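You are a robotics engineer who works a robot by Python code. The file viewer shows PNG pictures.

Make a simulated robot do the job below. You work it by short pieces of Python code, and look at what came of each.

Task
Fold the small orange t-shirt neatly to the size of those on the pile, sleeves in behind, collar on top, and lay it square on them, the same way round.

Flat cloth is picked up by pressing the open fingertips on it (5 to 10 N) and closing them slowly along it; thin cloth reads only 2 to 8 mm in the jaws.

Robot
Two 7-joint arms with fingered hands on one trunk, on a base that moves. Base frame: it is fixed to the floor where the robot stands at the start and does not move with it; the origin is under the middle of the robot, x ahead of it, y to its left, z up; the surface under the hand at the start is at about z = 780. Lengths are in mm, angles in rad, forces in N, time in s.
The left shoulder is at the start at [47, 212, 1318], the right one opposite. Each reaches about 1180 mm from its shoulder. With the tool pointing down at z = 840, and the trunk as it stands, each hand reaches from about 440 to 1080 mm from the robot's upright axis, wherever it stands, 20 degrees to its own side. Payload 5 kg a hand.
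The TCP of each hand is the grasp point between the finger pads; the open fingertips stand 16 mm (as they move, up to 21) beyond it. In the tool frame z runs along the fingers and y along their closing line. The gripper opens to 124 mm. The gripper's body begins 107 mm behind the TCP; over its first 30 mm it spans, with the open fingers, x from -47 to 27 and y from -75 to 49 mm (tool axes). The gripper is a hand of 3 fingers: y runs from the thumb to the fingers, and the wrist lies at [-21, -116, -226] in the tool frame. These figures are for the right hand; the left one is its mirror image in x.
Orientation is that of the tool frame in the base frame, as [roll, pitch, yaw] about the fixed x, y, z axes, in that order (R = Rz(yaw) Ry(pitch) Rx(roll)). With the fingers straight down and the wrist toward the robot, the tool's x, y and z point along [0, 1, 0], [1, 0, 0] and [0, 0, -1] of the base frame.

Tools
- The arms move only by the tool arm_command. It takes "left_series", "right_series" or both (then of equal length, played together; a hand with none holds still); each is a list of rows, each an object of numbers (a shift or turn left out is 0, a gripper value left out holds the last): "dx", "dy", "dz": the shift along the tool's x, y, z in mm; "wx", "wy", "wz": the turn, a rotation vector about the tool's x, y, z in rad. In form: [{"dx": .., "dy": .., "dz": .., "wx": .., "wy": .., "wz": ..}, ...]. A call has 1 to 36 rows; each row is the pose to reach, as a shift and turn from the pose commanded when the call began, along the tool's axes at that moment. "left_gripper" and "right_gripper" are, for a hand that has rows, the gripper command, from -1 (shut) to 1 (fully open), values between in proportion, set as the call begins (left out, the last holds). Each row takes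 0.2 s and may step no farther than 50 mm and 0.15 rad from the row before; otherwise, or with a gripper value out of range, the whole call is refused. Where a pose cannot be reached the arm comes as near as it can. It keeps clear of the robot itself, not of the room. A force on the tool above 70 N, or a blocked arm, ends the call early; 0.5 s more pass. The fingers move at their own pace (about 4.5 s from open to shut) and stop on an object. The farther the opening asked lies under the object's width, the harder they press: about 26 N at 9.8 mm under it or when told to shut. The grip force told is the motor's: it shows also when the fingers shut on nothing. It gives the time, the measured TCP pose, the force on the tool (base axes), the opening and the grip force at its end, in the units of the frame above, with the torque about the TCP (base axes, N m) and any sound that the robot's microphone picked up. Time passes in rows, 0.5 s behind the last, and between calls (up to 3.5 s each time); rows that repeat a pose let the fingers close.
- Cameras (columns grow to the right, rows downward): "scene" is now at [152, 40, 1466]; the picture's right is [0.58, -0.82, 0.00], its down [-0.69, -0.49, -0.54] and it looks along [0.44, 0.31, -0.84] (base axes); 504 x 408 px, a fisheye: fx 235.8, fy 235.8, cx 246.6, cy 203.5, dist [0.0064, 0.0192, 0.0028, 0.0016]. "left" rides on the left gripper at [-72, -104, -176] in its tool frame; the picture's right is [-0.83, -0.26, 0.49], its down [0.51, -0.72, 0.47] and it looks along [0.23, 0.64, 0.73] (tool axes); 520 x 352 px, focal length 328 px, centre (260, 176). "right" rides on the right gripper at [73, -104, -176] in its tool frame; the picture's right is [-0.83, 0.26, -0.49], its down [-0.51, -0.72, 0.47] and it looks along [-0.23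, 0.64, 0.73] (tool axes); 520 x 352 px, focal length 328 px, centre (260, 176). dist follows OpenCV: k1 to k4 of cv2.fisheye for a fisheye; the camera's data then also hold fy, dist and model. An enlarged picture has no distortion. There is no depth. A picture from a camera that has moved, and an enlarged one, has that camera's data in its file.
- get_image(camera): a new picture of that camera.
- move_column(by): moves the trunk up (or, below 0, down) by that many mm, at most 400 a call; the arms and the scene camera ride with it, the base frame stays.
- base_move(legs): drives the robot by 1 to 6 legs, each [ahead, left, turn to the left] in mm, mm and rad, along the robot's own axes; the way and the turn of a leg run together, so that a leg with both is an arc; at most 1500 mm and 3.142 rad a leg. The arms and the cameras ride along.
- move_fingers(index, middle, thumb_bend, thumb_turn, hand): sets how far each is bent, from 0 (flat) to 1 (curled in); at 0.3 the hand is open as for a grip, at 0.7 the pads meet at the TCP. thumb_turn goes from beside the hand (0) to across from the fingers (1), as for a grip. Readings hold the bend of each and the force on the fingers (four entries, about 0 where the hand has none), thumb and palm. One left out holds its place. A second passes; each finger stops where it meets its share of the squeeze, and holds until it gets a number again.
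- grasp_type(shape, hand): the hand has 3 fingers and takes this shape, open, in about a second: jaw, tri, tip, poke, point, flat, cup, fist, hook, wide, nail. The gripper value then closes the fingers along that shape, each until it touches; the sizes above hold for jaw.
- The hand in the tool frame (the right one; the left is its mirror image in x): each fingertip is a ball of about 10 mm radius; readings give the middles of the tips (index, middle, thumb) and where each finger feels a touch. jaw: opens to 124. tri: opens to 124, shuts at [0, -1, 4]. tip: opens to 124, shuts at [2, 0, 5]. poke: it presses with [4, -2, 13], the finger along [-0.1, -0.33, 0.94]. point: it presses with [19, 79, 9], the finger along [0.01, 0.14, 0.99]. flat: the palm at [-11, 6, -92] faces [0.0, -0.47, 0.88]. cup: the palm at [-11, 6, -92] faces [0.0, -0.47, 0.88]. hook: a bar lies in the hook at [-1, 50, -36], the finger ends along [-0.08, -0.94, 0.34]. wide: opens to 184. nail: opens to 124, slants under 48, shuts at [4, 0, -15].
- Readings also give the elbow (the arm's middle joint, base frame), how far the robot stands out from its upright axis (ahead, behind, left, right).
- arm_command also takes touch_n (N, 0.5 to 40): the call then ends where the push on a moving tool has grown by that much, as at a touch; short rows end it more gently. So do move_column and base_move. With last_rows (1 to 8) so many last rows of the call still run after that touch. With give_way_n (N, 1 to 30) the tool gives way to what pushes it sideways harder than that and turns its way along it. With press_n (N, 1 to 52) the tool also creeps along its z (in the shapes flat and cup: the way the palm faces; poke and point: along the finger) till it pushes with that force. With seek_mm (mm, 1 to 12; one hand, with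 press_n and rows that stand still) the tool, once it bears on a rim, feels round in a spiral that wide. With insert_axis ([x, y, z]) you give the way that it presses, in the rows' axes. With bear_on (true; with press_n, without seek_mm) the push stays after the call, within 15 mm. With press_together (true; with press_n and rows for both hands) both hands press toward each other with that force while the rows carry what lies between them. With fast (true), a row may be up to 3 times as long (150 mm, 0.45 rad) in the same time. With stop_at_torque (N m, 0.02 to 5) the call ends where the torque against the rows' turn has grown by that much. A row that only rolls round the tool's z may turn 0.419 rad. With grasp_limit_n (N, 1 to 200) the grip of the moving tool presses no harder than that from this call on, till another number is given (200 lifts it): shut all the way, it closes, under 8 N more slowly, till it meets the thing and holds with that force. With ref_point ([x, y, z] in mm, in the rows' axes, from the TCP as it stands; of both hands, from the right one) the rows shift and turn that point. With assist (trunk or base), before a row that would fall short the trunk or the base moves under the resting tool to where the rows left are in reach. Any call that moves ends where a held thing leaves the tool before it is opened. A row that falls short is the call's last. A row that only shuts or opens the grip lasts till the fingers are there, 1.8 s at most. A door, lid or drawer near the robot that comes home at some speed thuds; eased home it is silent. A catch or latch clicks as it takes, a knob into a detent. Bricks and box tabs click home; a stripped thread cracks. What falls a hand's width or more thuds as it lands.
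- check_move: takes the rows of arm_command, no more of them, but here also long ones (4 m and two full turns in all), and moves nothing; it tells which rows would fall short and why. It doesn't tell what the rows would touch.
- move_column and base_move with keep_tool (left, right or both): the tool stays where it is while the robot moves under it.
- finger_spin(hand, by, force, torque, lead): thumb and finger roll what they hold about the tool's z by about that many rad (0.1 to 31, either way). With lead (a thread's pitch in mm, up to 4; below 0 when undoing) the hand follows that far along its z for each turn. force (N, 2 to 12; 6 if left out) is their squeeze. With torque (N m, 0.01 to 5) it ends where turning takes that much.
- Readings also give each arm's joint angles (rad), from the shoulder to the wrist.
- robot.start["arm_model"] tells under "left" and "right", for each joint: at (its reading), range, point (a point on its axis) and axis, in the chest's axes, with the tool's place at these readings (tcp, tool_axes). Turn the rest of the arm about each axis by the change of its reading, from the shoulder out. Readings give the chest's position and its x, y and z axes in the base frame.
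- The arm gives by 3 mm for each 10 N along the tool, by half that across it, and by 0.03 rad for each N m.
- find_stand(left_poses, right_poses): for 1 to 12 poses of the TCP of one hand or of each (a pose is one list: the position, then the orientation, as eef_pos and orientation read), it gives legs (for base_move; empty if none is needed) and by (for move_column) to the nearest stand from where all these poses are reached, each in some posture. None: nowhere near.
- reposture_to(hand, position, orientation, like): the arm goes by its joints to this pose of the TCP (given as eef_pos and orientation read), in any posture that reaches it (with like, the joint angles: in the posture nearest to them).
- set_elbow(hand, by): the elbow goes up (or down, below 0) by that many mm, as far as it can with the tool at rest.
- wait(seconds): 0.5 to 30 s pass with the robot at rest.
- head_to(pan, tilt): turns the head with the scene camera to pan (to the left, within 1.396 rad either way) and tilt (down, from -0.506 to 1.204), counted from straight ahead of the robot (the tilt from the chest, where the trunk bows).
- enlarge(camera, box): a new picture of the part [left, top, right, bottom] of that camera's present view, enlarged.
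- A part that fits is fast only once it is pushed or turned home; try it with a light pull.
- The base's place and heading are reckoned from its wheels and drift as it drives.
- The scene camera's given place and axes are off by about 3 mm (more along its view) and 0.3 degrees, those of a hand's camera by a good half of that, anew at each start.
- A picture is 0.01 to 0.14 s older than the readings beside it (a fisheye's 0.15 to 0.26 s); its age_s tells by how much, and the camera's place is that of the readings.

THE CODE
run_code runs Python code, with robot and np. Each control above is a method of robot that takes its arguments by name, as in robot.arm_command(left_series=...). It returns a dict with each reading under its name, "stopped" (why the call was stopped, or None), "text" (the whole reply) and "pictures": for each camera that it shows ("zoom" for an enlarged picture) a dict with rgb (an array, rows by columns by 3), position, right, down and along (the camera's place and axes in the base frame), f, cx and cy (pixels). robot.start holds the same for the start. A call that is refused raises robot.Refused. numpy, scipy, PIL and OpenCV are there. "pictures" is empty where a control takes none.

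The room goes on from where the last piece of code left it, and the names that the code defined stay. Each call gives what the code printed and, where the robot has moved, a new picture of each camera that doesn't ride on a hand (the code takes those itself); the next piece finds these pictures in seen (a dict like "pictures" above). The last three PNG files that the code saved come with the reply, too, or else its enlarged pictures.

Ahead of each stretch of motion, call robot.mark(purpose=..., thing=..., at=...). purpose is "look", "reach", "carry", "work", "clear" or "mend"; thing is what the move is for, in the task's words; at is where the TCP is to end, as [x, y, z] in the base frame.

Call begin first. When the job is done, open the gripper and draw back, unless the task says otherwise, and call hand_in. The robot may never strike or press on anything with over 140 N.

Request:
begin()

```text
The code runs in /workdir/runs/start0.
time: 0.0
left_eef_pos: [497.9, 537.5, 1080.2]
left_orientation: [3.138, -0.006, 1.571]
left_force: [0.0, 0.0, 0.0]
left_wrist_torque: [0.0, 0.0, 0.0]
left_width: 123.8
left_gripper_force: 0.1
left_shape: jaw
left_bend: [0.3, 0.3, 0.3, 0.97]
left_finger forces: [0.0, 0.1, 0.1, 0.1, 0.0, 0.0]
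left_fingertips: [[-9.4, 70.7, 4.4], [15.9, 72.7, 5.3], [0.0, -72.3, 2.6]]
left_joint angles: [0.038, 1.002, 0.67, 2.203, 1.101, -1.497, 0.229]
left_elbow: [5.1, 627.3, 1081.1]
right_eef_pos: [601.7, 7.8, 1075.1]
right_orientation: [3.135, -0.003, 1.571]
right_force: [0.0, 0.0, 0.0]
right_wrist_torque: [0.0, 0.0, 0.0]
right_width: 123.8
right_gripper_force: 0.0
right_shape: jaw
right_bend: [0.3, 0.3, 0.3, 0.97]
right_finger forces: [0.0, 0.0, 0.1, 0.0, 0.0, 0.1]
right_fingertips: [[9.3, 71.3, 3.2], [-16.1, 72.1, 5.7], [0.1, -71.7, 2.1]]
right_joint angles: [0.728, -0.372, -0.286, 2.204, -0.464, -2.004, 0.0]
right_elbow: [249.9, -29.0, 924.1]
trunk travel left (down, up): [-504.0, 59.0]
robot x, y, heading: [0.1, 1.4, 0.004]
stands out: [700.0, 260.0, 710.0, 300.0]
chest position: [28.0, -0.0, 1324.6]
chest axes: [[0.9463, 0.0, -0.3232], [0.0, 1.0, 0.0], [0.3232, 0.0, 0.9463]]
head pan, tilt: [0.613, 1.004]
at 0 s; pictures: scene
```

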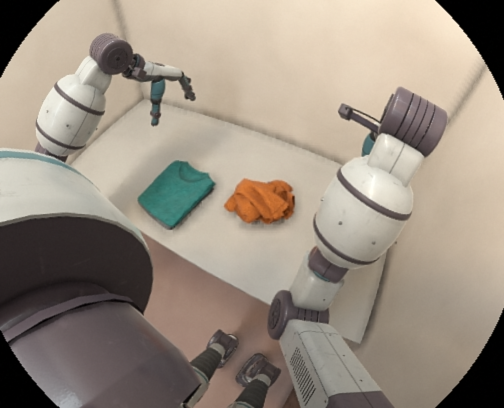

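```python
import json
s=robot.start
for k,v in s.items():
    if k not in('pictures','text'): print(k, v if k!='arm_model' else json.dumps(v, default=str))
p=s['pictures']['scene']
print({k:v for k,v in p.items() if k!='rgb'})
from PIL import Image
def save(p,name,sc=1):
    im=Image.fromarray(np.asarray(p['rgb']).astype(np.uint8))
    if sc!=1: im=im.resize((int(im.width*sc),int(im.height*sc)),Image.LANCZOS)
    im.save(name)
z=robot.enlarge(camera='scene',box=[120,130,320,270])
Z0=z['pictures']['zoom']
print({k:v for k,v in Z0.items() if k!='rgb'}, Z0['rgb'].shape)
save(Z0,'z0.png')
L0=robot.get_image(camera='left')['pictures']['left']; save(L0,'l0.png',2)
R0=robot.get_image(camera='right')['pictures']['right']; save(R0,'r0.png',2)
```

```text
stopped None
time 0.0
left_eef_pos [497.9, 537.5, 1080.2]
left_orientation [3.138, -0.006, 1.571]
left_force [0.0, 0.0, 0.0]
left_wrist_torque [0.0, 0.0, 0.0]
left_width 123.8
left_gripper_force 0.1
left_shape jaw
left_bend [0.3, 0.3, 0.3, 0.97]
left_finger forces [0.0, 0.1, 0.1, 0.1, 0.0, 0.0]
left_fingertips [[-9.4, 70.7, 4.4], [15.9, 72.7, 5.3], [0.0, -72.3, 2.6]]
left_joint angles [0.038, 1.002, 0.67, 2.203, 1.101, -1.497, 0.229]
left_elbow [5.1, 627.3, 1081.1]
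right_eef_pos [601.7, 7.8, 1075.1]
right_orientation [3.135, -0.003, 1.571]
right_force [0.0, 0.0, 0.0]
right_wrist_torque [0.0, 0.0, 0.0]
right_width 123.8
right_gripper_force 0.0
right_shape jaw
right_bend [0.3, 0.3, 0.3, 0.97]
right_finger forces [0.0, 0.0, 0.1, 0.0, 0.0, 0.1]
right_fingertips [[9.3, 71.3, 3.2], [-16.1, 72.1, 5.7], [0.1, -71.7, 2.1]]
right_joint angles [0.728, -0.372, -0.286, 2.204, -0.464, -2.004, 0.0]
right_elbow [249.9, -29.0, 924.1]
trunk travel left (down, up) [-504.0, 59.0]
robot x, y, heading [0.1, 1.4, 0.004]
stands out [700.0, 260.0, 710.0, 300.0]
chest position [28.0, -0.0, 1324.6]
chest axes [[0.9463, 0.0, -0.3232], [0.0, 1.0, 0.0], [0.3232, 0.0, 0.9463]]
head pan, tilt [0.613, 1.004]
arm_model {"left": {"at": [0.03822, 1.00217, 0.67021, 2.20313, 1.10113, -1.49767, 0.22811], "range": [[-1.15192, 2.96706], [-0.40143, 2.56563], [-2.56563, 2.56563], [0.03491, 2.51327], [-2.86234, 2.86234], [-2.00713, 2.00713], [-3.00197, 3.00197]], "point": [[20.0, 127.9, 0.0], [20.0, 211.7, 0.0], [22.9, 332.7, -77.2], [57.2, 626.9, -237.5], [159.3, 626.1, -133.4], [340.5, 557.6, 96.0], [386.1, 557.8, 65.3]], "axis": [[0.0, -1.0, 0.0], [0.9993, 0.0, 0.0382], [-0.0206, -0.8427, 0.538], [0.6459, -0.422, -0.6362], [-0.6034, 0.2283, -0.764], [-0.1247, -0.9734, -0.1923], [-0.8295, -0.0041, 0.5584]], "slides": [false, false, false, false, false, false, false], "tcp": [523.6, 537.4, -79.4], "tool_axes": [[-0.0016, 1.0, 0.0048], [0.9452, 0.0, 0.3264], [0.3264, 0.0051, -0.9452]]}, "right": {"at": [0.7271, -0.37158, -0.28554, 2.20505, -0.46408, -2.00364, -0.0007], "range": [[-1.15192, 2.96706], [-0.40143, 2.56563], [-2.56563, 2.56563], [0.03491, 2.51327], [-2.86234, 2.86234], [-2.00713, 2.00713], [-3.00197, 3.00197]], "point": [[20.0, -128.0, 0.0], [20.0, -211.7, 0.0],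 [108.9, -159.6, -99.9], [339.6, -28.6, -307.4], [393.3, -13.0, -172.8], [440.1, -14.2, 123.9], [485.8, -14.1, 93.3]], "axis": [[0.0, -1.0, 0.0], [-0.7472, 0.0, -0.6647], [0.6193, 0.3631, -0.6962], [0.442, -0.894, -0.0731], [0.1558, -0.0037, 0.9878], [-0.0001, -1.0, -0.0038], [0.8314, 0.002, -0.5557]], "slides": [false, false, false, false, false, false, false], "tcp": [623.7, 7.8, -50.8], "tool_axes": [[-0.0003, 1.0, 0.0031], [0.9442, -0.0007, 0.3295], [0.3295, 0.0031, -0.9442]]}}
{'position': array([ 152.,   40., 1466.]), 'right': array([ 0.5757, -0.8177,  0.    ]), 'down': array([-0.6895, -0.4854, -0.5375]), 'along': array([ 0.4395,  0.3094, -0.8433]), 'f': 235.8, 'cx': 246.6, 'cy': 203.5, 'fy': 235.8, 'dist': array([0.0064, 0.0192, 0.0028, 0.0016]), 'model': 'fisheye', 'age_s': 0.218}
{'position': array([ 152.,   40., 1466.]), 'right': array([ 0.5757, -0.8177,  0.    ]), 'down': array([-0.6895, -0.4854, -0.5375]), 'along': array([ 0.4395,  0.3094, -0.8433]), 'f': 532.5, 'cx': 326.9, 'cy': 261.4, 'age_s': 0.218} (504, 504, 3)
at 0 s; pictures: z0.png, l0.png, r0.png
```

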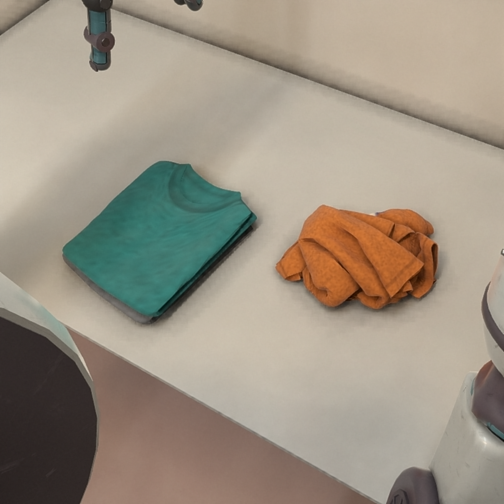

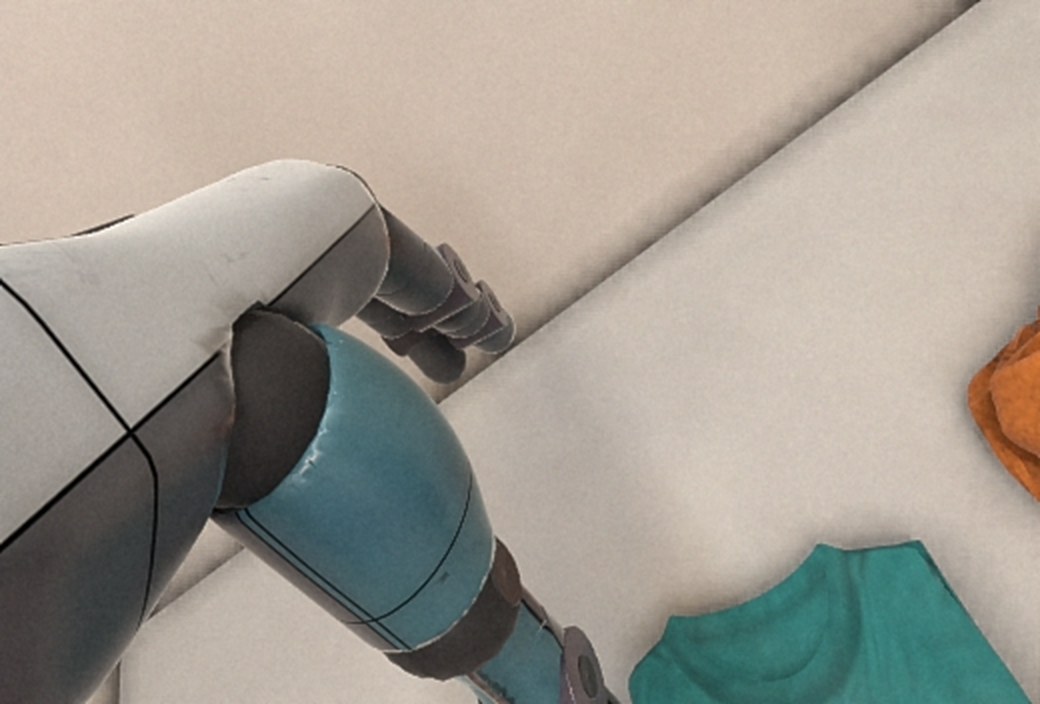

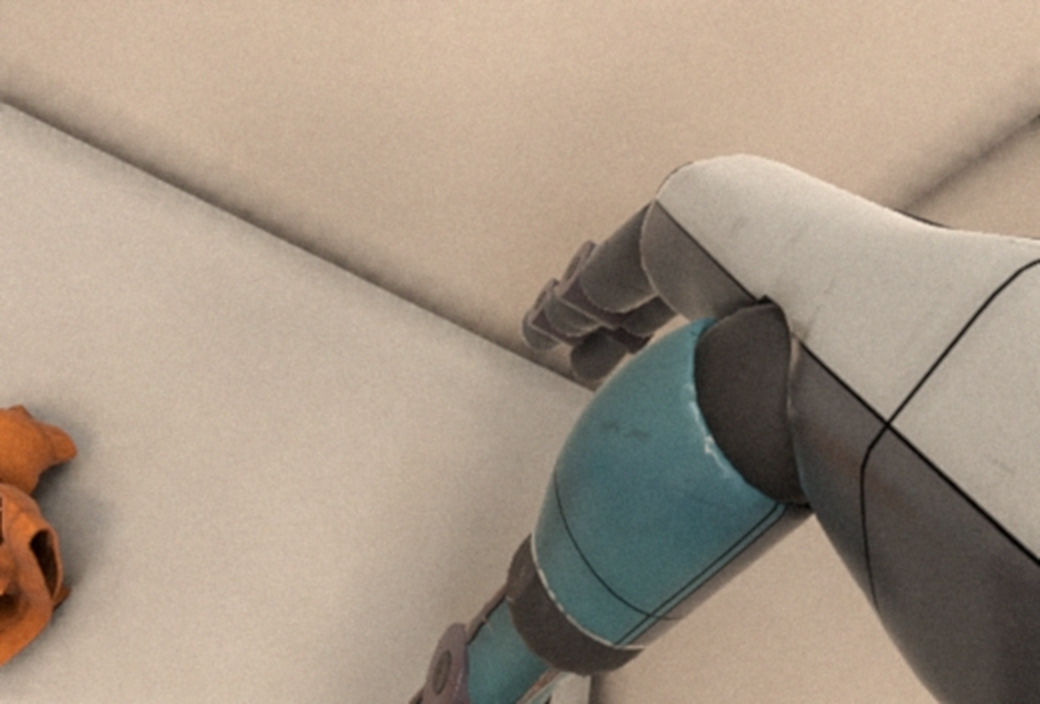

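```python
import cv2
from scipy.spatial.transform import Rotation as Rot
def cam(p):
    return np.array(p['position'],float), np.array([p['right'],p['down'],p['along']],float)
def ray(p,u,v):
    C,M=cam(p)
    x=(u-p['cx'])/p['f']; y=(v-p['cy'])/p.get('fy',p['f'])
    if p.get('model')=='fisheye':
        td=np.hypot(x,y); k=p['dist']; t=td
        for _ in range(20):
            t=td/(1+k[0]*t**2+k[1]*t**4+k[2]*t**6+k[3]*t**8)
        d=np.array([x/td*np.sin(t),y/td*np.sin(t),np.cos(t)]) if td>1e-9 else np.array([0,0,1.])
    else: d=np.array([x,y,1.])
    d=M.T@d
    return C,d/np.linalg.norm(d)
def onz(p,u,v,z=780):
    C,d=ray(p,u,v); return C+d*(z-C[2])/d[2]
def proj(p,X):
    C,M=cam(p); X=np.asarray(X,float); q=(X-C)@M.T
    if p.get('model')=='fisheye':
        r=np.hypot(q[...,0],q[...,1]); t=np.arctan2(r,q[...,2]); k=p['dist']
        td=t*(1+k[0]*t**2+k[1]*t**4+k[2]*t**6+k[3]*t**8)
        x=q[...,0]/np.maximum(r,1e-9)*td; y=q[...,1]/np.maximum(r,1e-9)*td
    else:
        x=q[...,0]/q[...,2]; y=q[...,1]/q[...,2]
    return np.stack([p['cx']+p['f']*x,p['cy']+p.get('fy',p['f'])*y],-1)
def tri(*obs):
    A=np.zeros((3,3));b=np.zeros(3)
    for p,u,v in obs:
        C,d=ray(p,u,v); P=np.eye(3)-np.outer(d,d); A+=P;b+=P@C
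    X=np.linalg.solve(A,b)
    return X,[float(np.linalg.norm(np.cross(X-ray(p,u,v)[0],ray(p,u,v)[1]))) for p,u,v in obs]
def ortho(p,x0,x1,y0,y1,z=780,s=2,name=None,grid=50):
    # up = +x, left=+y
    H=int((x1-x0)*s);W=int((y1-y0)*s)
    xs=x1-(np.arange(H)+.5)/s; ys=y1-(np.arange(W)+.5)/s
    X=np.stack([np.repeat(xs[:,None],W,1),np.repeat(ys[None],H,0),np.full((H,W),z)],-1)
    uv=proj(p,X).astype(np.float32)
    im=cv2.remap(np.asarray(p['rgb']).astype(np.uint8),uv[...,0],uv[...,1],cv2.INTER_CUBIC)
    im=np.ascontiguousarray(im)
    if grid:
        ov=im.copy()
        for x in range(int(np.ceil(x0/grid)*grid),int(x1)+1,grid):
            r=int((x1-x)*s); cv2.line(ov,(0,r),(W,r),(0,0,255),1); cv2.putText(im,str(x),(2,r-2),0,0.45,(0,0,160),1,cv2.LINE_AA);cv2.putText(ov,str(x),(2,r-2),0,0.45,(0,0,160),1,cv2.LINE_AA)
        for y in range(int(np.ceil(y0/grid)*grid),int(y1)+1,grid):
            c=int((y1-y)*s); cv2.line(ov,(c,0),(c,H),(0,0,255),1); cv2.putText(im,str(y),(c+2,12),0,0.45,(0,0,160),1,cv2.LINE_AA);cv2.putText(ov,str(y),(c+2,12),0,0.45,(0,0,160),1,cv2.LINE_AA)
        im=cv2.addWeighted(im,0.75,ov,0.25,0)
    if name: Image.fromarray(im).save(name)
    return im
S0=robot.get_image(camera='scene')['pictures']['scene']
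ortho(S0,150,1050,-400,1100,s=0.8,name='o0.png',grid=100)
Z1=robot.enlarge(camera='scene',box=[218,160,302,244])['pictures']['zoom']; save(Z1,'z1.png',2)
Z2=robot.enlarge(camera='scene',box=[132,150,220,238])['pictures']['zoom']; save(Z2,'z2.png',2)
```

```text
at 0 s; pictures: o0.png, z1.png, z2.png
```

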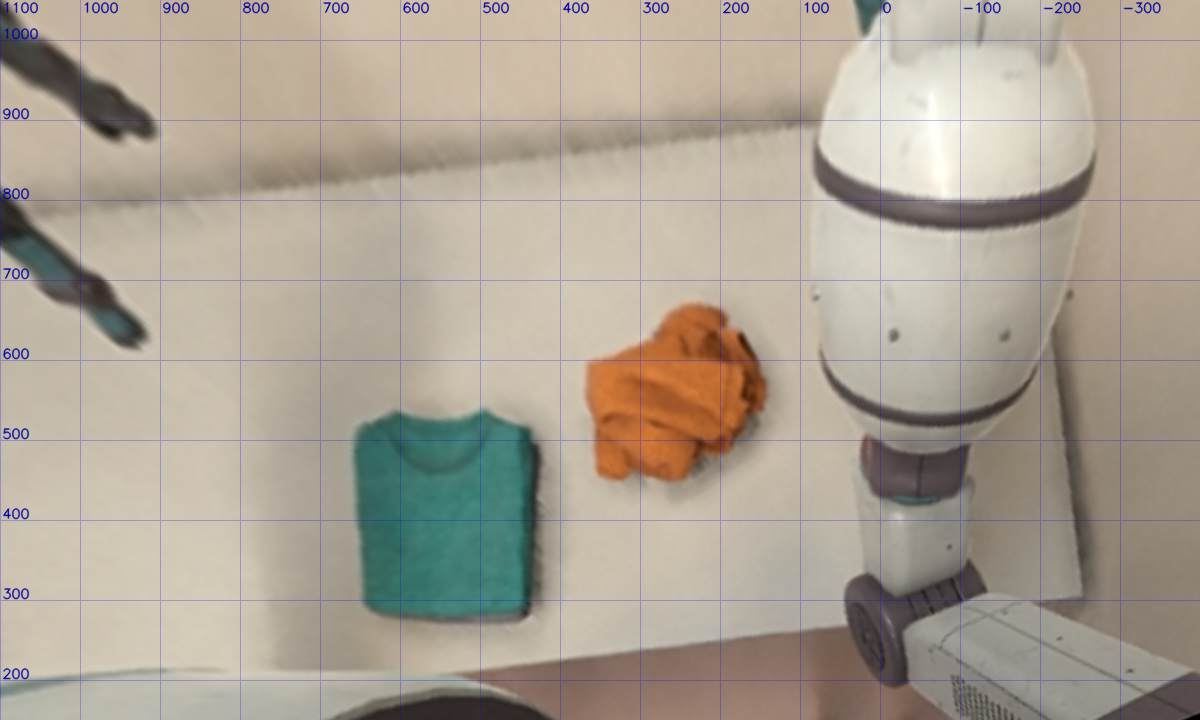

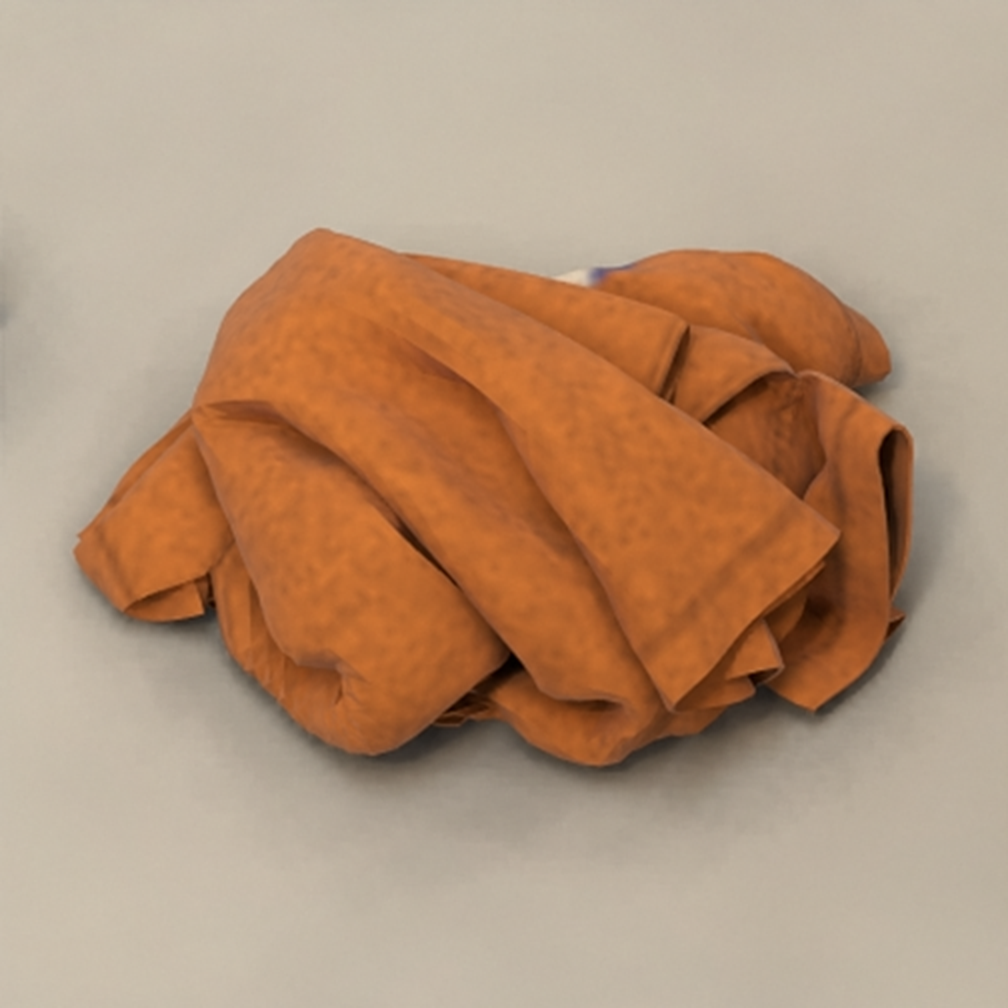

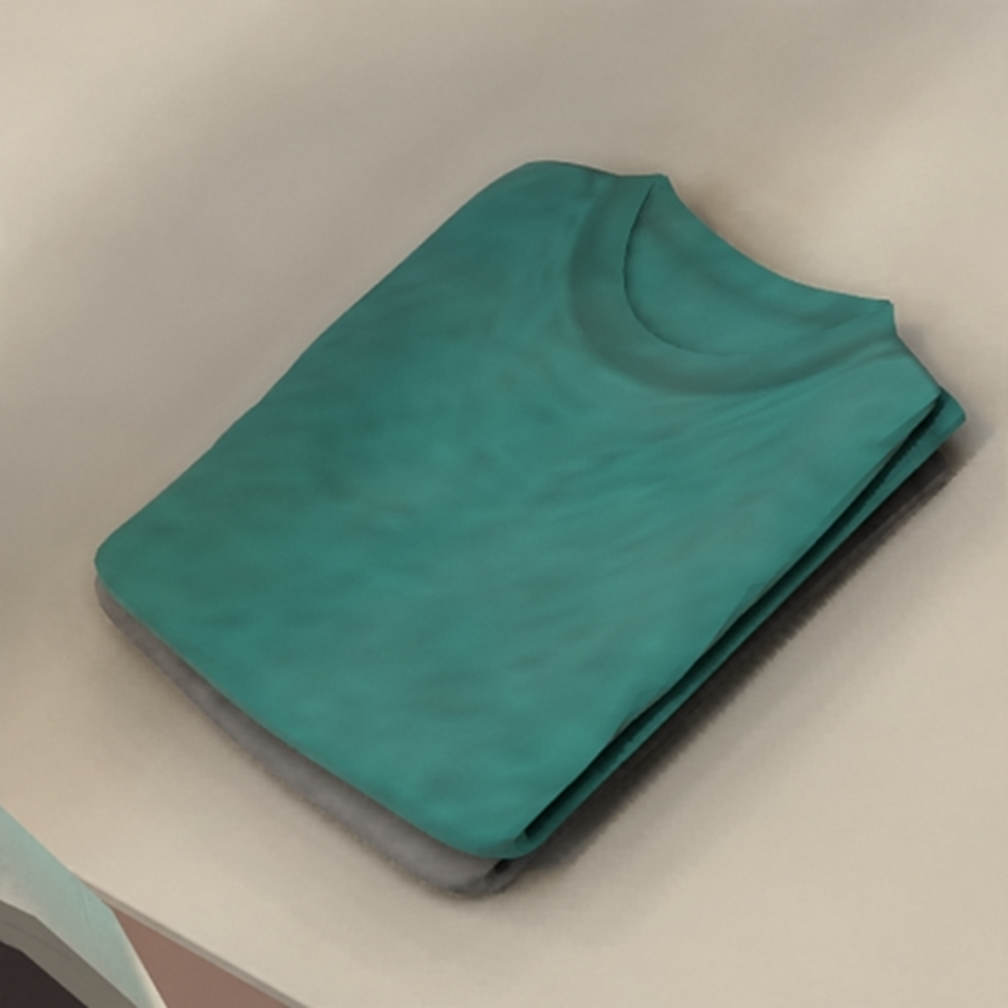

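```python
save(S0,'s0.png',2.5)
Z3=robot.enlarge(camera='scene',box=[300,200,504,404])['pictures']['zoom']; save(Z3,'z3.png',1.6)
Z4=robot.enlarge(camera='scene',box=[40,0,240,200])['pictures']['zoom']; save(Z4,'z4.png',1.6)
```

```text
at 0 s; pictures: s0.png, z3.png, z4.png
```

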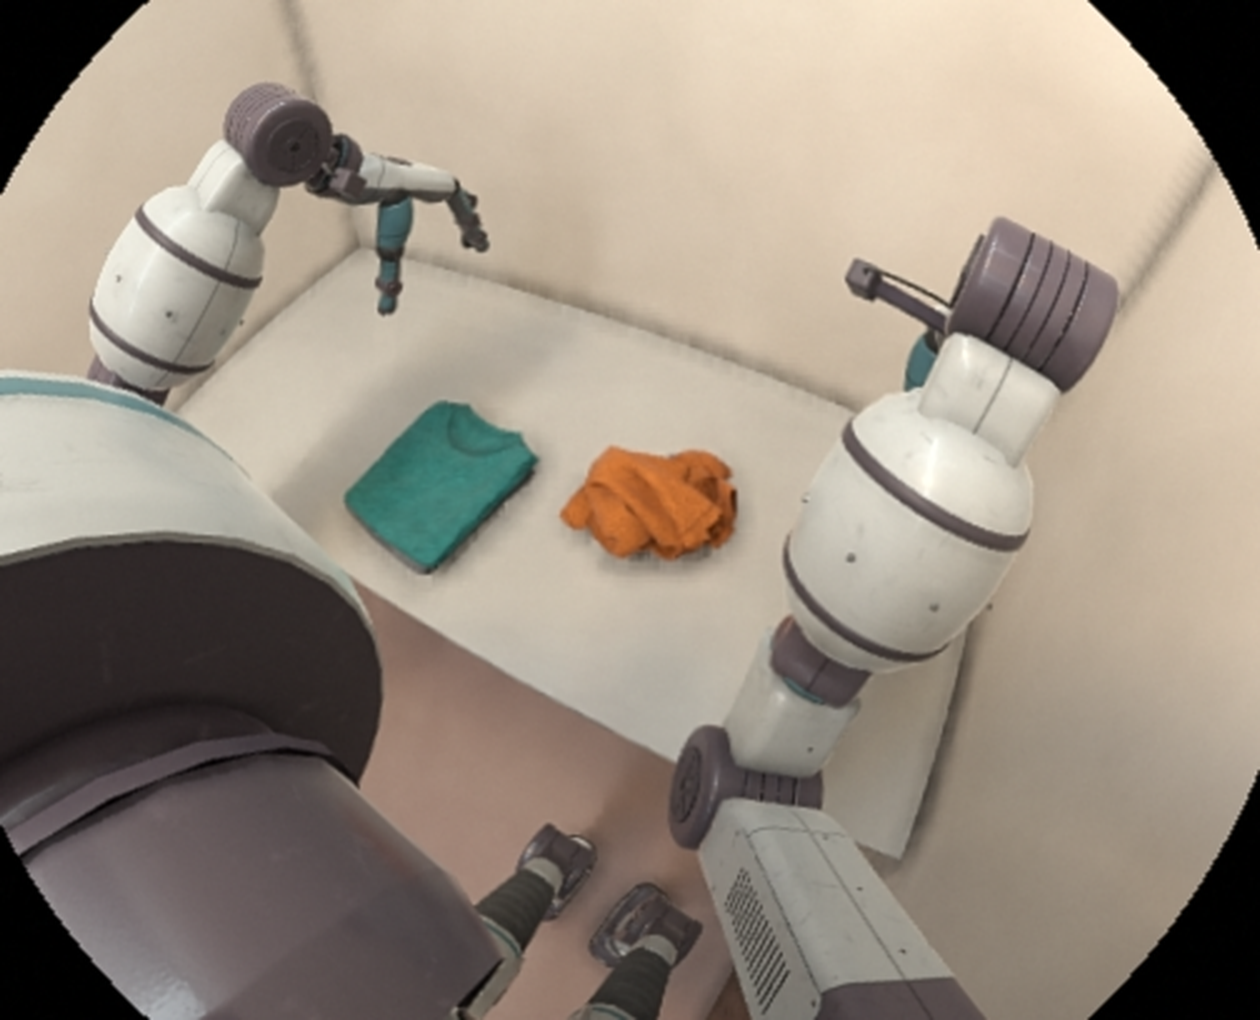

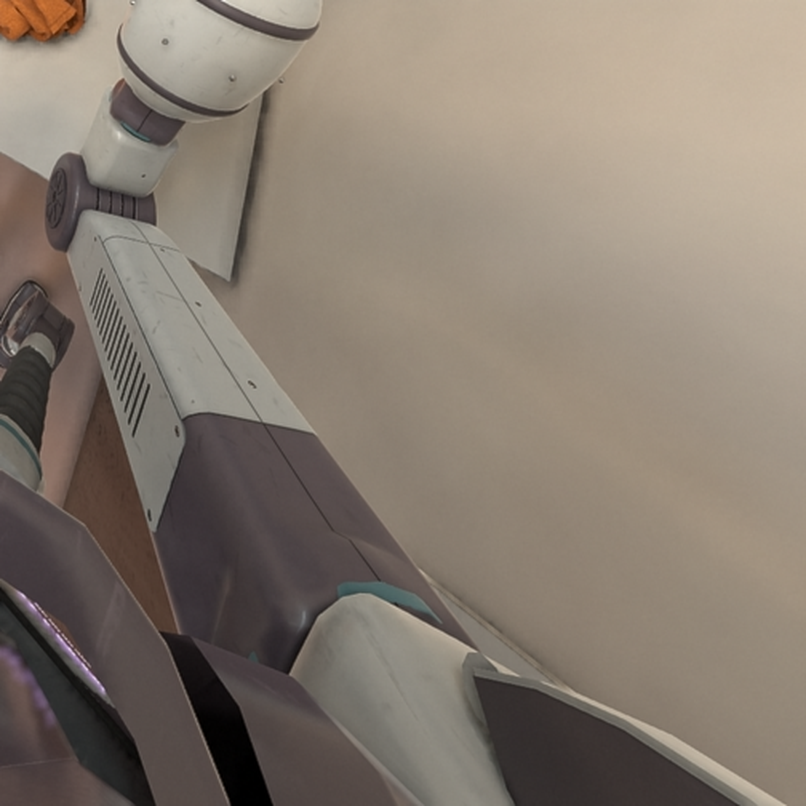

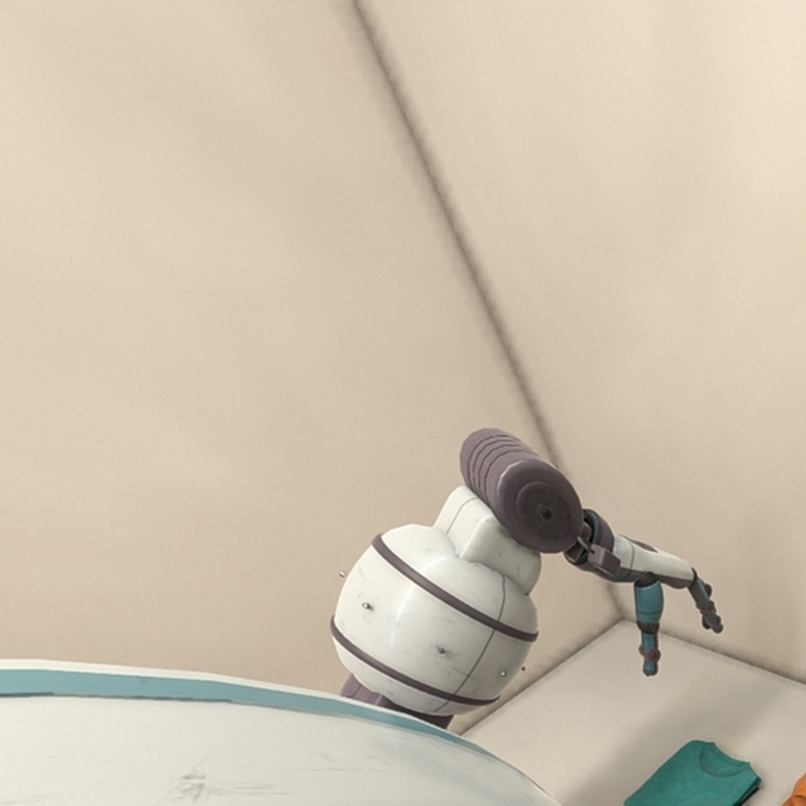

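```python
np.set_printoptions(precision=1,suppress=True)
for n,(u,v) in dict(far_left=(360,248),left2=(180,410),near_right=(900,858),right2=(962,640),near1=(356,582),near2=(672,762),far1=(600,316),far2=(850,408)).items():
    X=onz(S0,u/2.5,v/2.5); th=0.12
    print(n,X,(round(X[0]*np.cos(th)+X[1]*np.sin(th)),round(-X[0]*np.sin(th)+X[1]*np.cos(th))))
for (u,v) in [(425,572),(560,682)]:
    for z in (0,80): 
        X=onz(Z3,u/1.6,v/1.6,z); print('skirting',z,X,(round(X[0]*np.cos(th)+X[1]*np.sin(th)),round(-X[0]*np.sin(th)+X[1]*np.cos(th))))
for (u,v) in [(105,380),(65,505)]:
    X=onz(Z3,u/1.6,v/1.6,0); print('rug',X,(round(X[0]*np.cos(th)+X[1]*np.sin(th)),round(-X[0]*np.sin(th)+X[1]*np.cos(th))))
# pile top corner by two views
print(tri((Z2,662/2,175/2),(L0,672/2,616/2)))
print(tri((Z2,890/2,300/2),(L0,820/2,544/2)))
print(tri((Z2,940/2,395/2),(L0,920/2,541/2)))
print(onz(Z2,490/2,893/2,782), onz(Z2,948/2,470/2,785))
for h in('left','right'):
    print(robot.check_move(**{h+'_series':[dict(dz=200)]})['text'])
```

```text
far_left [ 754.5 1194.7  780. ] (892, 1096)
left2 [ 205.5 1121.2  780. ] (338, 1089)
near_right [ 305.8 -254.3  780. ] (273, -289)
right2 [ 607.  -214.9  780. ] (577, -286)
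near1 [207.7 514.3 780. ] (268, 486)
near2 [266.   42.9 780. ] (269, 11)
far1 [833.2 556.3 780. ] (894, 453)
far2 [895.3  88.6 780. ] (899, -19)
skirting 0 [  186.9 -1146.5     0. ] (48, -1161)
skirting 80 [  185.  -1081.8    80. ] (54, -1096)
skirting 0 [  187.9 -1398.1    -0. ] (19, -1411)
skirting 80 [  186.  -1319.6    80. ] (27, -1332)
rug [  45.9 -371.4    0. ] (1, -374)
rug [-217.7 -394.4    0. ] (-263, -365)
(array([516.3, 570.2, 818. ]), [1.572719601525377, 1.5727196015254676])
(array([519.9, 466.9, 814. ]), [0.2617328343815791, 0.2617328343814025])
(array([494.5, 419.9, 822.8]), [1.9838436327514677, 1.9838436327515159])
[278.4 434.3 782. ] [488.3 419.1 785. ]
every row is in reach
left fingertips at the last pose, as now bent (base frame): [[570.0, 529.0, 876.0], [571.0, 554.0, 876.0], [427.0, 538.0, 878.0]]
every row is in reach
right fingertips at the last pose, as now bent (base frame): [[674.0, 17.0, 871.0], [675.0, -8.0, 870.0], [531.0, 8.0, 872.0]]
at 0 s; pictures: scene
```

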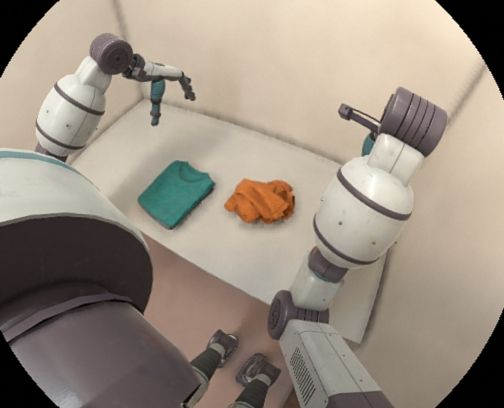

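```python
Z5=robot.enlarge(camera='scene',box=[404,308,504,408])['pictures']['zoom']
Z6=robot.enlarge(camera='scene',box=[200,280,328,408])['pictures']['zoom']
Z7=robot.enlarge(camera='scene',box=[330,100,504,408])['pictures']['zoom']
def enh(p,name,lo=90,hi=210,sc=1.5):
    a=np.clip((p['rgb'].astype(float)-lo)/(hi-lo),0,1)*255
    save({'rgb':a},name,sc)
save(Z5,'z5.png',1.5); save(Z6,'z6.png',1.5); enh(Z7,'z7.png')
```

```text
at 0 s; pictures: z5.png, z6.png, z7.png
```

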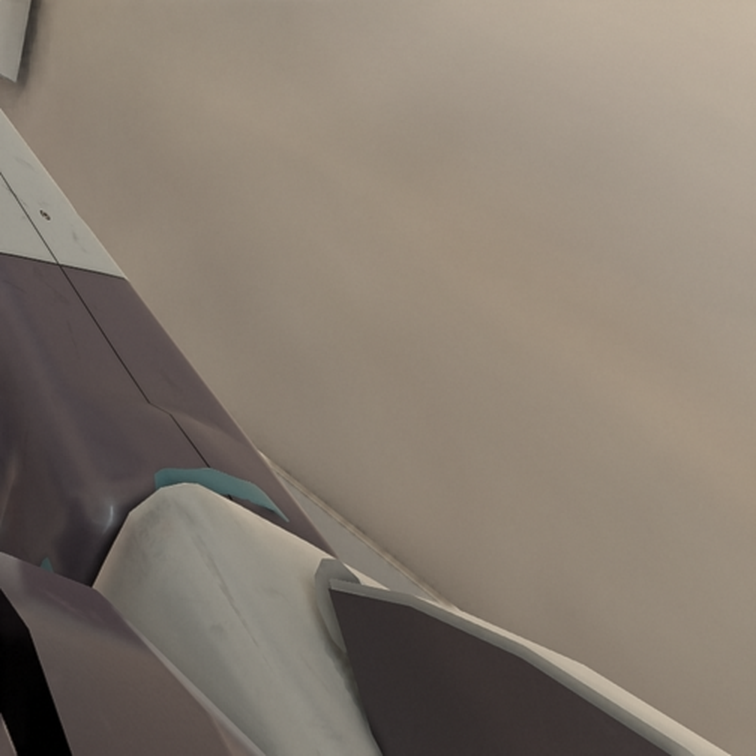

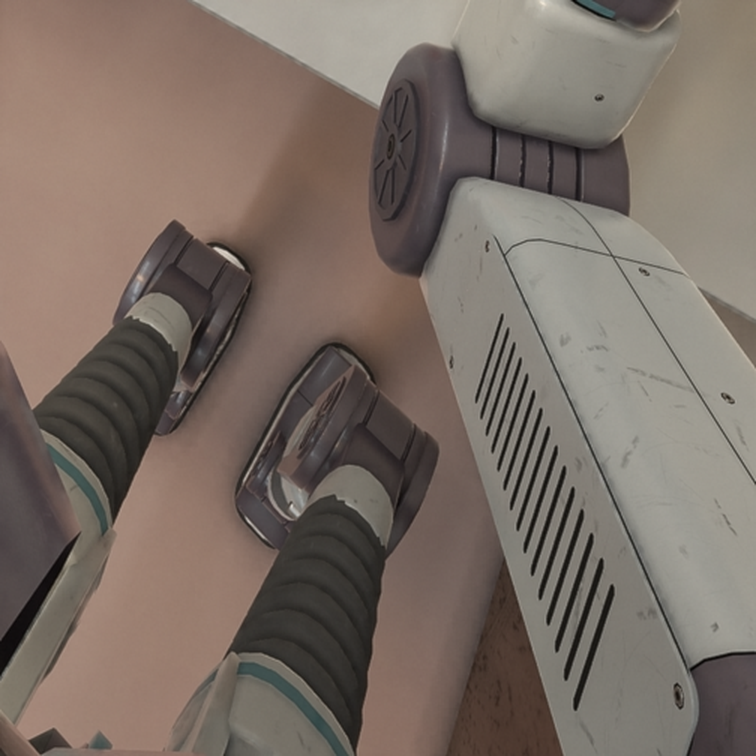

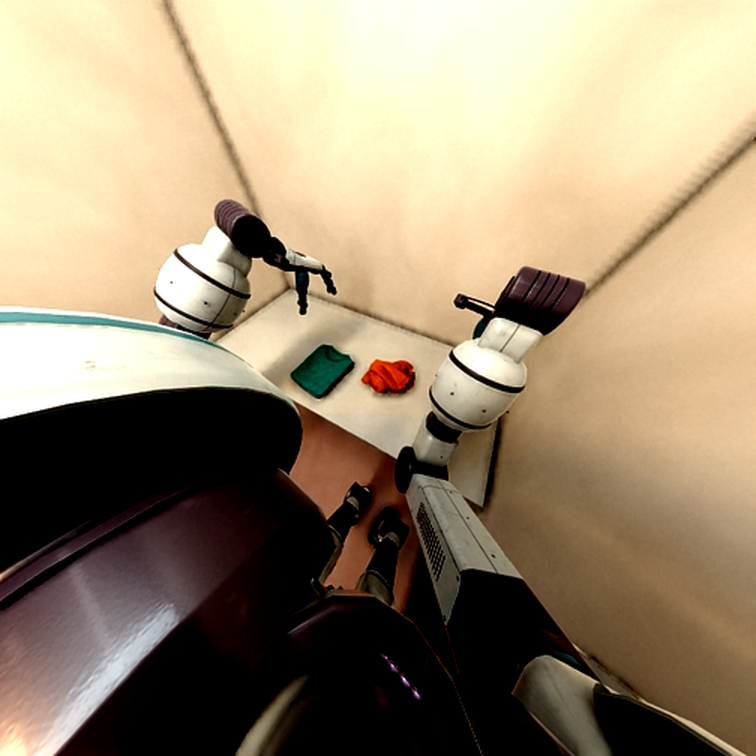

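```python
from scipy.optimize import least_squares
AM=robot.start['arm_model']
ST=dict(robot.start)
def chest(st=None):
    st=st or ST
    return np.array(st['chest position'],float), np.array(st['chest axes'],float).T
def fk(h,q,ch=None):
    m=AM[h]; R=np.eye(3); t=np.zeros(3); pts=[]
    for i in range(7):
        a=np.array(m['axis'][i]); a=a/np.linalg.norm(a); p=np.array(m['point'][i])
        pts.append(R@p+t)
        Ri=Rot.from_rotvec(a*(q[i]-m['at'][i])).as_matrix()
        t=R@(p-Ri@p)+t; R=R@Ri
    P=R@np.array(m['tcp'])+t; T=R@np.array(m['tool_axes']).T
    c,Rc=ch or chest()
    return Rc@P+c, Rc@T, np.array(pts)@Rc.T+c
for h in('left','right'):
    P,T,pts=fk(h,ST[h+'_joint angles']); print(P,np.round(T,2).tolist()); print(pts)
def ik(h,P,T,q0,ch=None,elb=None,w=0.02):
    m=AM[h]; lo,hi=np.array(m['range']).T
    def f(q):
        p,t,pts=fk(h,q,ch)
        r=[(p-P)/10,Rot.from_matrix(t@T.T).as_rotvec()*30,(q-q0)*w]
        if elb is not None: r.append((pts[3]-elb)/3000)
        return np.concatenate(r)
    s=least_squares(f,np.clip(q0,lo+1e-3,hi-1e-3),bounds=(lo,hi))
    p,t,pts=fk(h,s.x,ch)
    return s.x,np.linalg.norm(p-P),np.linalg.norm(Rot.from_matrix(t@T.T).as_rotvec()),pts
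TD=np.array([[0,1,0],[1,0,0],[0,0,-1.]]).T
for P in ([730,-100,850],[600,-350,800],[900,-350,800],[480,-350,800],[600,-300,1300],[600,-350,1050]):
  for elb in ([100,-700,1100],[100,-400,900],[100,-200,800]):
    q,e,a,pts=ik('right',np.array(P,float),TD,np.array([0.04,1.0,-0.67,2.2,-1.1,-1.5,-0.23]),elb=np.array(elb,float))
    print(P,elb,np.round(q,2).tolist(),round(e,1),round(a,3),pts[3])
```

```text
[ 497.9  537.3 1080.1] [[-0.0, 1.0, 0.0], [1.0, 0.0, 0.0], [0.0, 0.0, -1.0]]
[[  46.9  127.9 1318.1]
 [  46.9  211.7 1318.1]
 [  24.7  332.7 1244.1]
 [   5.3  626.9 1081.3]
 [ 135.6  626.1 1146.8]
 [ 381.3  557.6 1305.2]
 [ 414.5  557.8 1261.4]]
[ 602.     8.4 1075.2] [[0.0, 1.0, 0.01], [1.0, -0.0, 0.0], [0.0, 0.01, -1.0]]
[[  46.9 -128.  1318.1]
 [  46.9 -211.7 1318.1]
 [  98.9 -159.5 1194.9]
 [ 250.3  -28.4  924.2]
 [ 344.6  -12.7 1034.2]
 [ 484.8  -13.7 1299.9]
 [ 518.1  -13.6 1256.2]]
[730, -100, 850] [100, -700, 1100] [1.12, 0.64, -1.07, 1.82, 0.44, -1.32, 1.02] 0.0 0.0 [ 344.9 -472.1 1046.9]
[730, -100, 850] [100, -400, 900] [0.74, 0.28, -0.46, 1.82, 0.14, -1.48, 0.51] 0.0 0.0 [ 261.6 -328.9  905.4]
[730, -100, 850] [100, -200, 800] [0.64, -0.05, -0.15, 1.82, -0.1, -1.49, 0.13] 0.0 0.0 [ 224.7 -183.   873.5]
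[600, -350, 800] [100, -700, 1100] [0.56, 1.1, -0.65, 2.02, 0.51, -0.99, 0.87] 0.0 0.0 [ 129.9 -628.2 1094.9]
[600, -350, 800] [100, -400, 900] [0.29, 0.42, 0.08, 2.02, 0.38, -1.34, 0.12] 0.0 0.0 [  67.  -407.8  880.8]
[600, -350, 800] [100, -200, 800] [0.39, -0.02, 0.38, 2.02, 0.19, -1.47, -0.35] 0.0 0.0 [ 111.2 -217.3  842.7]
[900, -350, 800] [100, -700, 1100] [1.21, 0.68, -0.97, 1.16, 0.78, -0.87, 0.45] 0.0 0.0 [ 361.6 -489.8 1086.2]
[900, -350, 800] [100, -400, 900] [0.97, 0.35, -0.2, 1.16, 0.39, -1.11, 0.04] 0.0 0.0 [ 343.8 -371.3  976.8]
[900, -350, 800] [100, -200, 800] [0.97, 0.11, 0.2, 1.16, 0.12, -1.18, -0.24] 0.0 0.0 [ 357.7 -272.3  957.7]
[480, -350, 800] [100, -700, 1100] [0.14, 1.23, -0.42, 2.26, 0.35, -0.95, 1.04] 0.0 0.0 [  47.2 -658.  1142.2]
[480, -350, 800] [100, -400, 900] [0.02, 0.38, 0.21, 2.26, 0.4, -1.32, 0.09] 0.0 0.0 [ -55.9 -395.   886.9]
[480, -350, 800] [100, -200, 800] [0.2, -0.12, 0.49, 2.26, 0.26, -1.51, -0.46] 0.0 0.0 [  15.5 -169.5  841.3]
[600, -300, 1300] [100, -700, 1100] [1.51, 1.03, -0.55, 2.16, 1.2, -1.86, 0.82] 0.0 0.0 [ 301.  -612.1 1245.8]
[600, -300, 1300] [100, -400, 900] [1.39, 0.89, -0.36, 2.16, 1.11, -2.01, 0.75] 0.0 0.0 [ 333.3 -576.8 1196.4]
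[600, -300, 1300] [100, -200, 800] [1.39, 0.89, -0.36, 2.16, 1.11, -2.01, 0.75] 0.0 0.0 [ 333.3 -576.8 1196.4]
[600, -350, 1050] [100, -700, 1100] [0.71, 1.11, -0.27, 2.24, 0.87, -1.46, 0.71] 0.0 0.0 [ 162.  -634.9 1123.6]
[600, -350, 1050] [100, -400, 900] [0.66, 0.45, 0.16, 2.24, 0.51, -1.92, 0.17] 0.0 0.0 [ 219.  -425.8  924.8]
[600, -350, 1050] [100, -200, 800] [0.7, 0.25, 0.26, 2.24, 0.34, -2.01, -0.04] 0.0 0.0 [ 247.8 -340.8  902. ]
at 0 s; pictures: none, as the robot has not moved
```

```python
def upd(r):
    global ST
    for k,v in r.items():
        if k not in('pictures','text'): ST[k]=v
    return r
robot.mark(purpose='reach',thing='small orange t-shirt',at=[424,341,1075])
r=upd(robot.base_move(legs=[[-156,271,0.116]]))
print(r['text'])
robot.mark(purpose='look',thing='small orange t-shirt',at=list(ST['right_eef_pos']))
r=upd(robot.head_to(pan=-0.08,tilt=0.85))
print(r['text'])
```

```text
time: 3.4
left_eef_pos: [269.1, 847.3, 1080.2]
left_orientation: [3.138, -0.005, 1.677]
left_force: [0.1, 0.0, 0.2]
left_wrist_torque: [0.01, 0.04, 0.0]
left_width: 123.8
left_gripper_force: 0.0
left_shape: jaw
left_bend: [0.3, 0.3, 0.3, 0.97]
left_finger forces: [0.1, 0.0, 0.0, 0.0, 0.0, 0.1]
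left_fingertips: [[-9.4, 70.7, 4.4], [15.9, 72.7, 5.3], [0.0, -72.3, 2.6]]
left_joint angles: [0.038, 1.002, 0.67, 2.203, 1.101, -1.497, 0.229]
left_elbow: [-230.2, 884.0, 1080.9]
right_eef_pos: [429.0, 331.9, 1075.2]
right_orientation: [3.135, -0.004, 1.677]
right_force: [0.0, 0.2, -0.1]
right_wrist_torque: [-0.03, -0.02, -0.01]
right_width: 123.8
right_gripper_force: 0.1
right_shape: jaw
right_bend: [0.3, 0.3, 0.3, 0.97]
right_finger forces: [0.0, 0.0, 0.0, 0.1, 0.0, 0.0]
right_fingertips: [[9.3, 71.3, 3.2], [-16.1, 72.1, 5.7], [0.1, -71.7, 2.1]]
right_joint angles: [0.728, -0.372, -0.286, 2.204, -0.464, -2.004, 0.0]
right_elbow: [83.1, 257.9, 923.9]
trunk travel left (down, up): [-504.0, 59.0]
robot x, y, heading: [-168.6, 260.9, 0.108]
stands out: [700.0, 260.0, 710.0, 300.0]
chest position: [-140.8, 263.1, 1324.7]
chest axes: [[0.9411, 0.1005, -0.3228], [-0.1063, 0.9943, -0.0004], [0.321, 0.0347, 0.9465]]
head pan, tilt: [0.613, 1.004]
time: 4.9
left_eef_pos: [269.6, 846.8, 1080.2]
left_orientation: [3.138, -0.005, 1.677]
left_force: [0.1, 0.2, -0.1]
left_wrist_torque: [-0.04, 0.01, -0.03]
left_width: 123.8
left_gripper_force: 0.1
left_shape: jaw
left_bend: [0.3, 0.3, 0.3, 0.97]
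left_finger forces: [0.0, 0.1, 0.1, 0.0, 0.0, 0.0]
left_fingertips: [[-9.4, 70.7, 4.4], [15.9, 72.7, 5.3], [0.0, -72.3, 2.6]]
left_joint angles: [0.038, 1.002, 0.67, 2.203, 1.101, -1.497, 0.229]
left_elbow: [-228.9, 884.0, 1081.1]
right_eef_pos: [429.2, 331.4, 1075.1]
right_orientation: [3.135, -0.004, 1.676]
right_force: [-0.1, 0.0, -0.1]
right_wrist_torque: [0.0, -0.03, 0.0]
right_width: 123.8
right_gripper_force: 0.1
right_shape: jaw
right_bend: [0.3, 0.3, 0.3, 0.97]
right_finger forces: [0.0, 0.0, 0.0, 0.1, 0.0, 0.1]
right_fingertips: [[9.3, 71.3, 3.2], [-16.1, 72.1, 5.7], [0.1, -71.7, 2.1]]
right_joint angles: [0.728, -0.372, -0.286, 2.204, -0.464, -2.004, 0.0]
right_elbow: [83.1, 257.9, 923.9]
trunk travel left (down, up): [-504.0, 59.0]
robot x, y, heading: [-168.6, 261.0, 0.108]
stands out: [700.0, 260.0, 710.0, 300.0]
chest position: [-140.3, 262.6, 1324.7]
chest axes: [[0.941, 0.1005, -0.3232], [-0.1062, 0.9943, 0.0], [0.3213, 0.0343, 0.9463]]
head pan, tilt: [-0.08, 0.848]
at 5 s; pictures: scene
```

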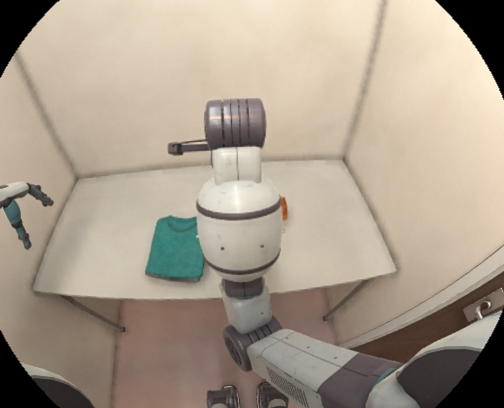

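```python
S1=seen['scene']
print({k:v for k,v in S1.items() if k!='rgb'})
def uv(X,th=0.12): return np.array([X[0]*np.cos(th)+X[1]*np.sin(th),-X[0]*np.sin(th)+X[1]*np.cos(th),X[2]])
for n,(a,b) in dict(nl=(33,290),nr=(397,270),fr=(343,159),fl=(78,179)).items():
    X=onz(S1,a,b); print(n,X,uv(X))
C,d=ray(S1,483,305); cu,du=uv(C),uv(d); print('handle',cu+du*(-300-cu[1])/du[1])
R1=robot.get_image(camera='right')['pictures']['right']; save(R1,'r1.png',2)
save(S1,'s1.png',2)
```

```text
{'position': array([   4.5,  271.9, 1477.5]), 'right': array([ 0., -1.,  0.]), 'down': array([-0.8, -0. , -0.7]), 'along': array([ 0.7,  0. , -0.8]), 'f': 235.8, 'cx': 246.6, 'cy': 203.5, 'fy': 235.8, 'dist': array([0., 0., 0., 0.]), 'model': 'fisheye', 'age_s': 0.239}
nl [ 150.2 1104.1  780. ] [ 281.3 1078.2  780. ]
nr [ 312.3 -264.2  780. ] [ 278.4 -299.6  780. ]
fr [ 935.7 -199.1  780. ] [ 905.1 -309.6  780. ]
fl [ 769.2 1191.8  780. ] [ 906.3 1091.1  780. ]
handle [  33.5 -300.  1052.2]
at 5 s; pictures: r1.png, s1.png
```

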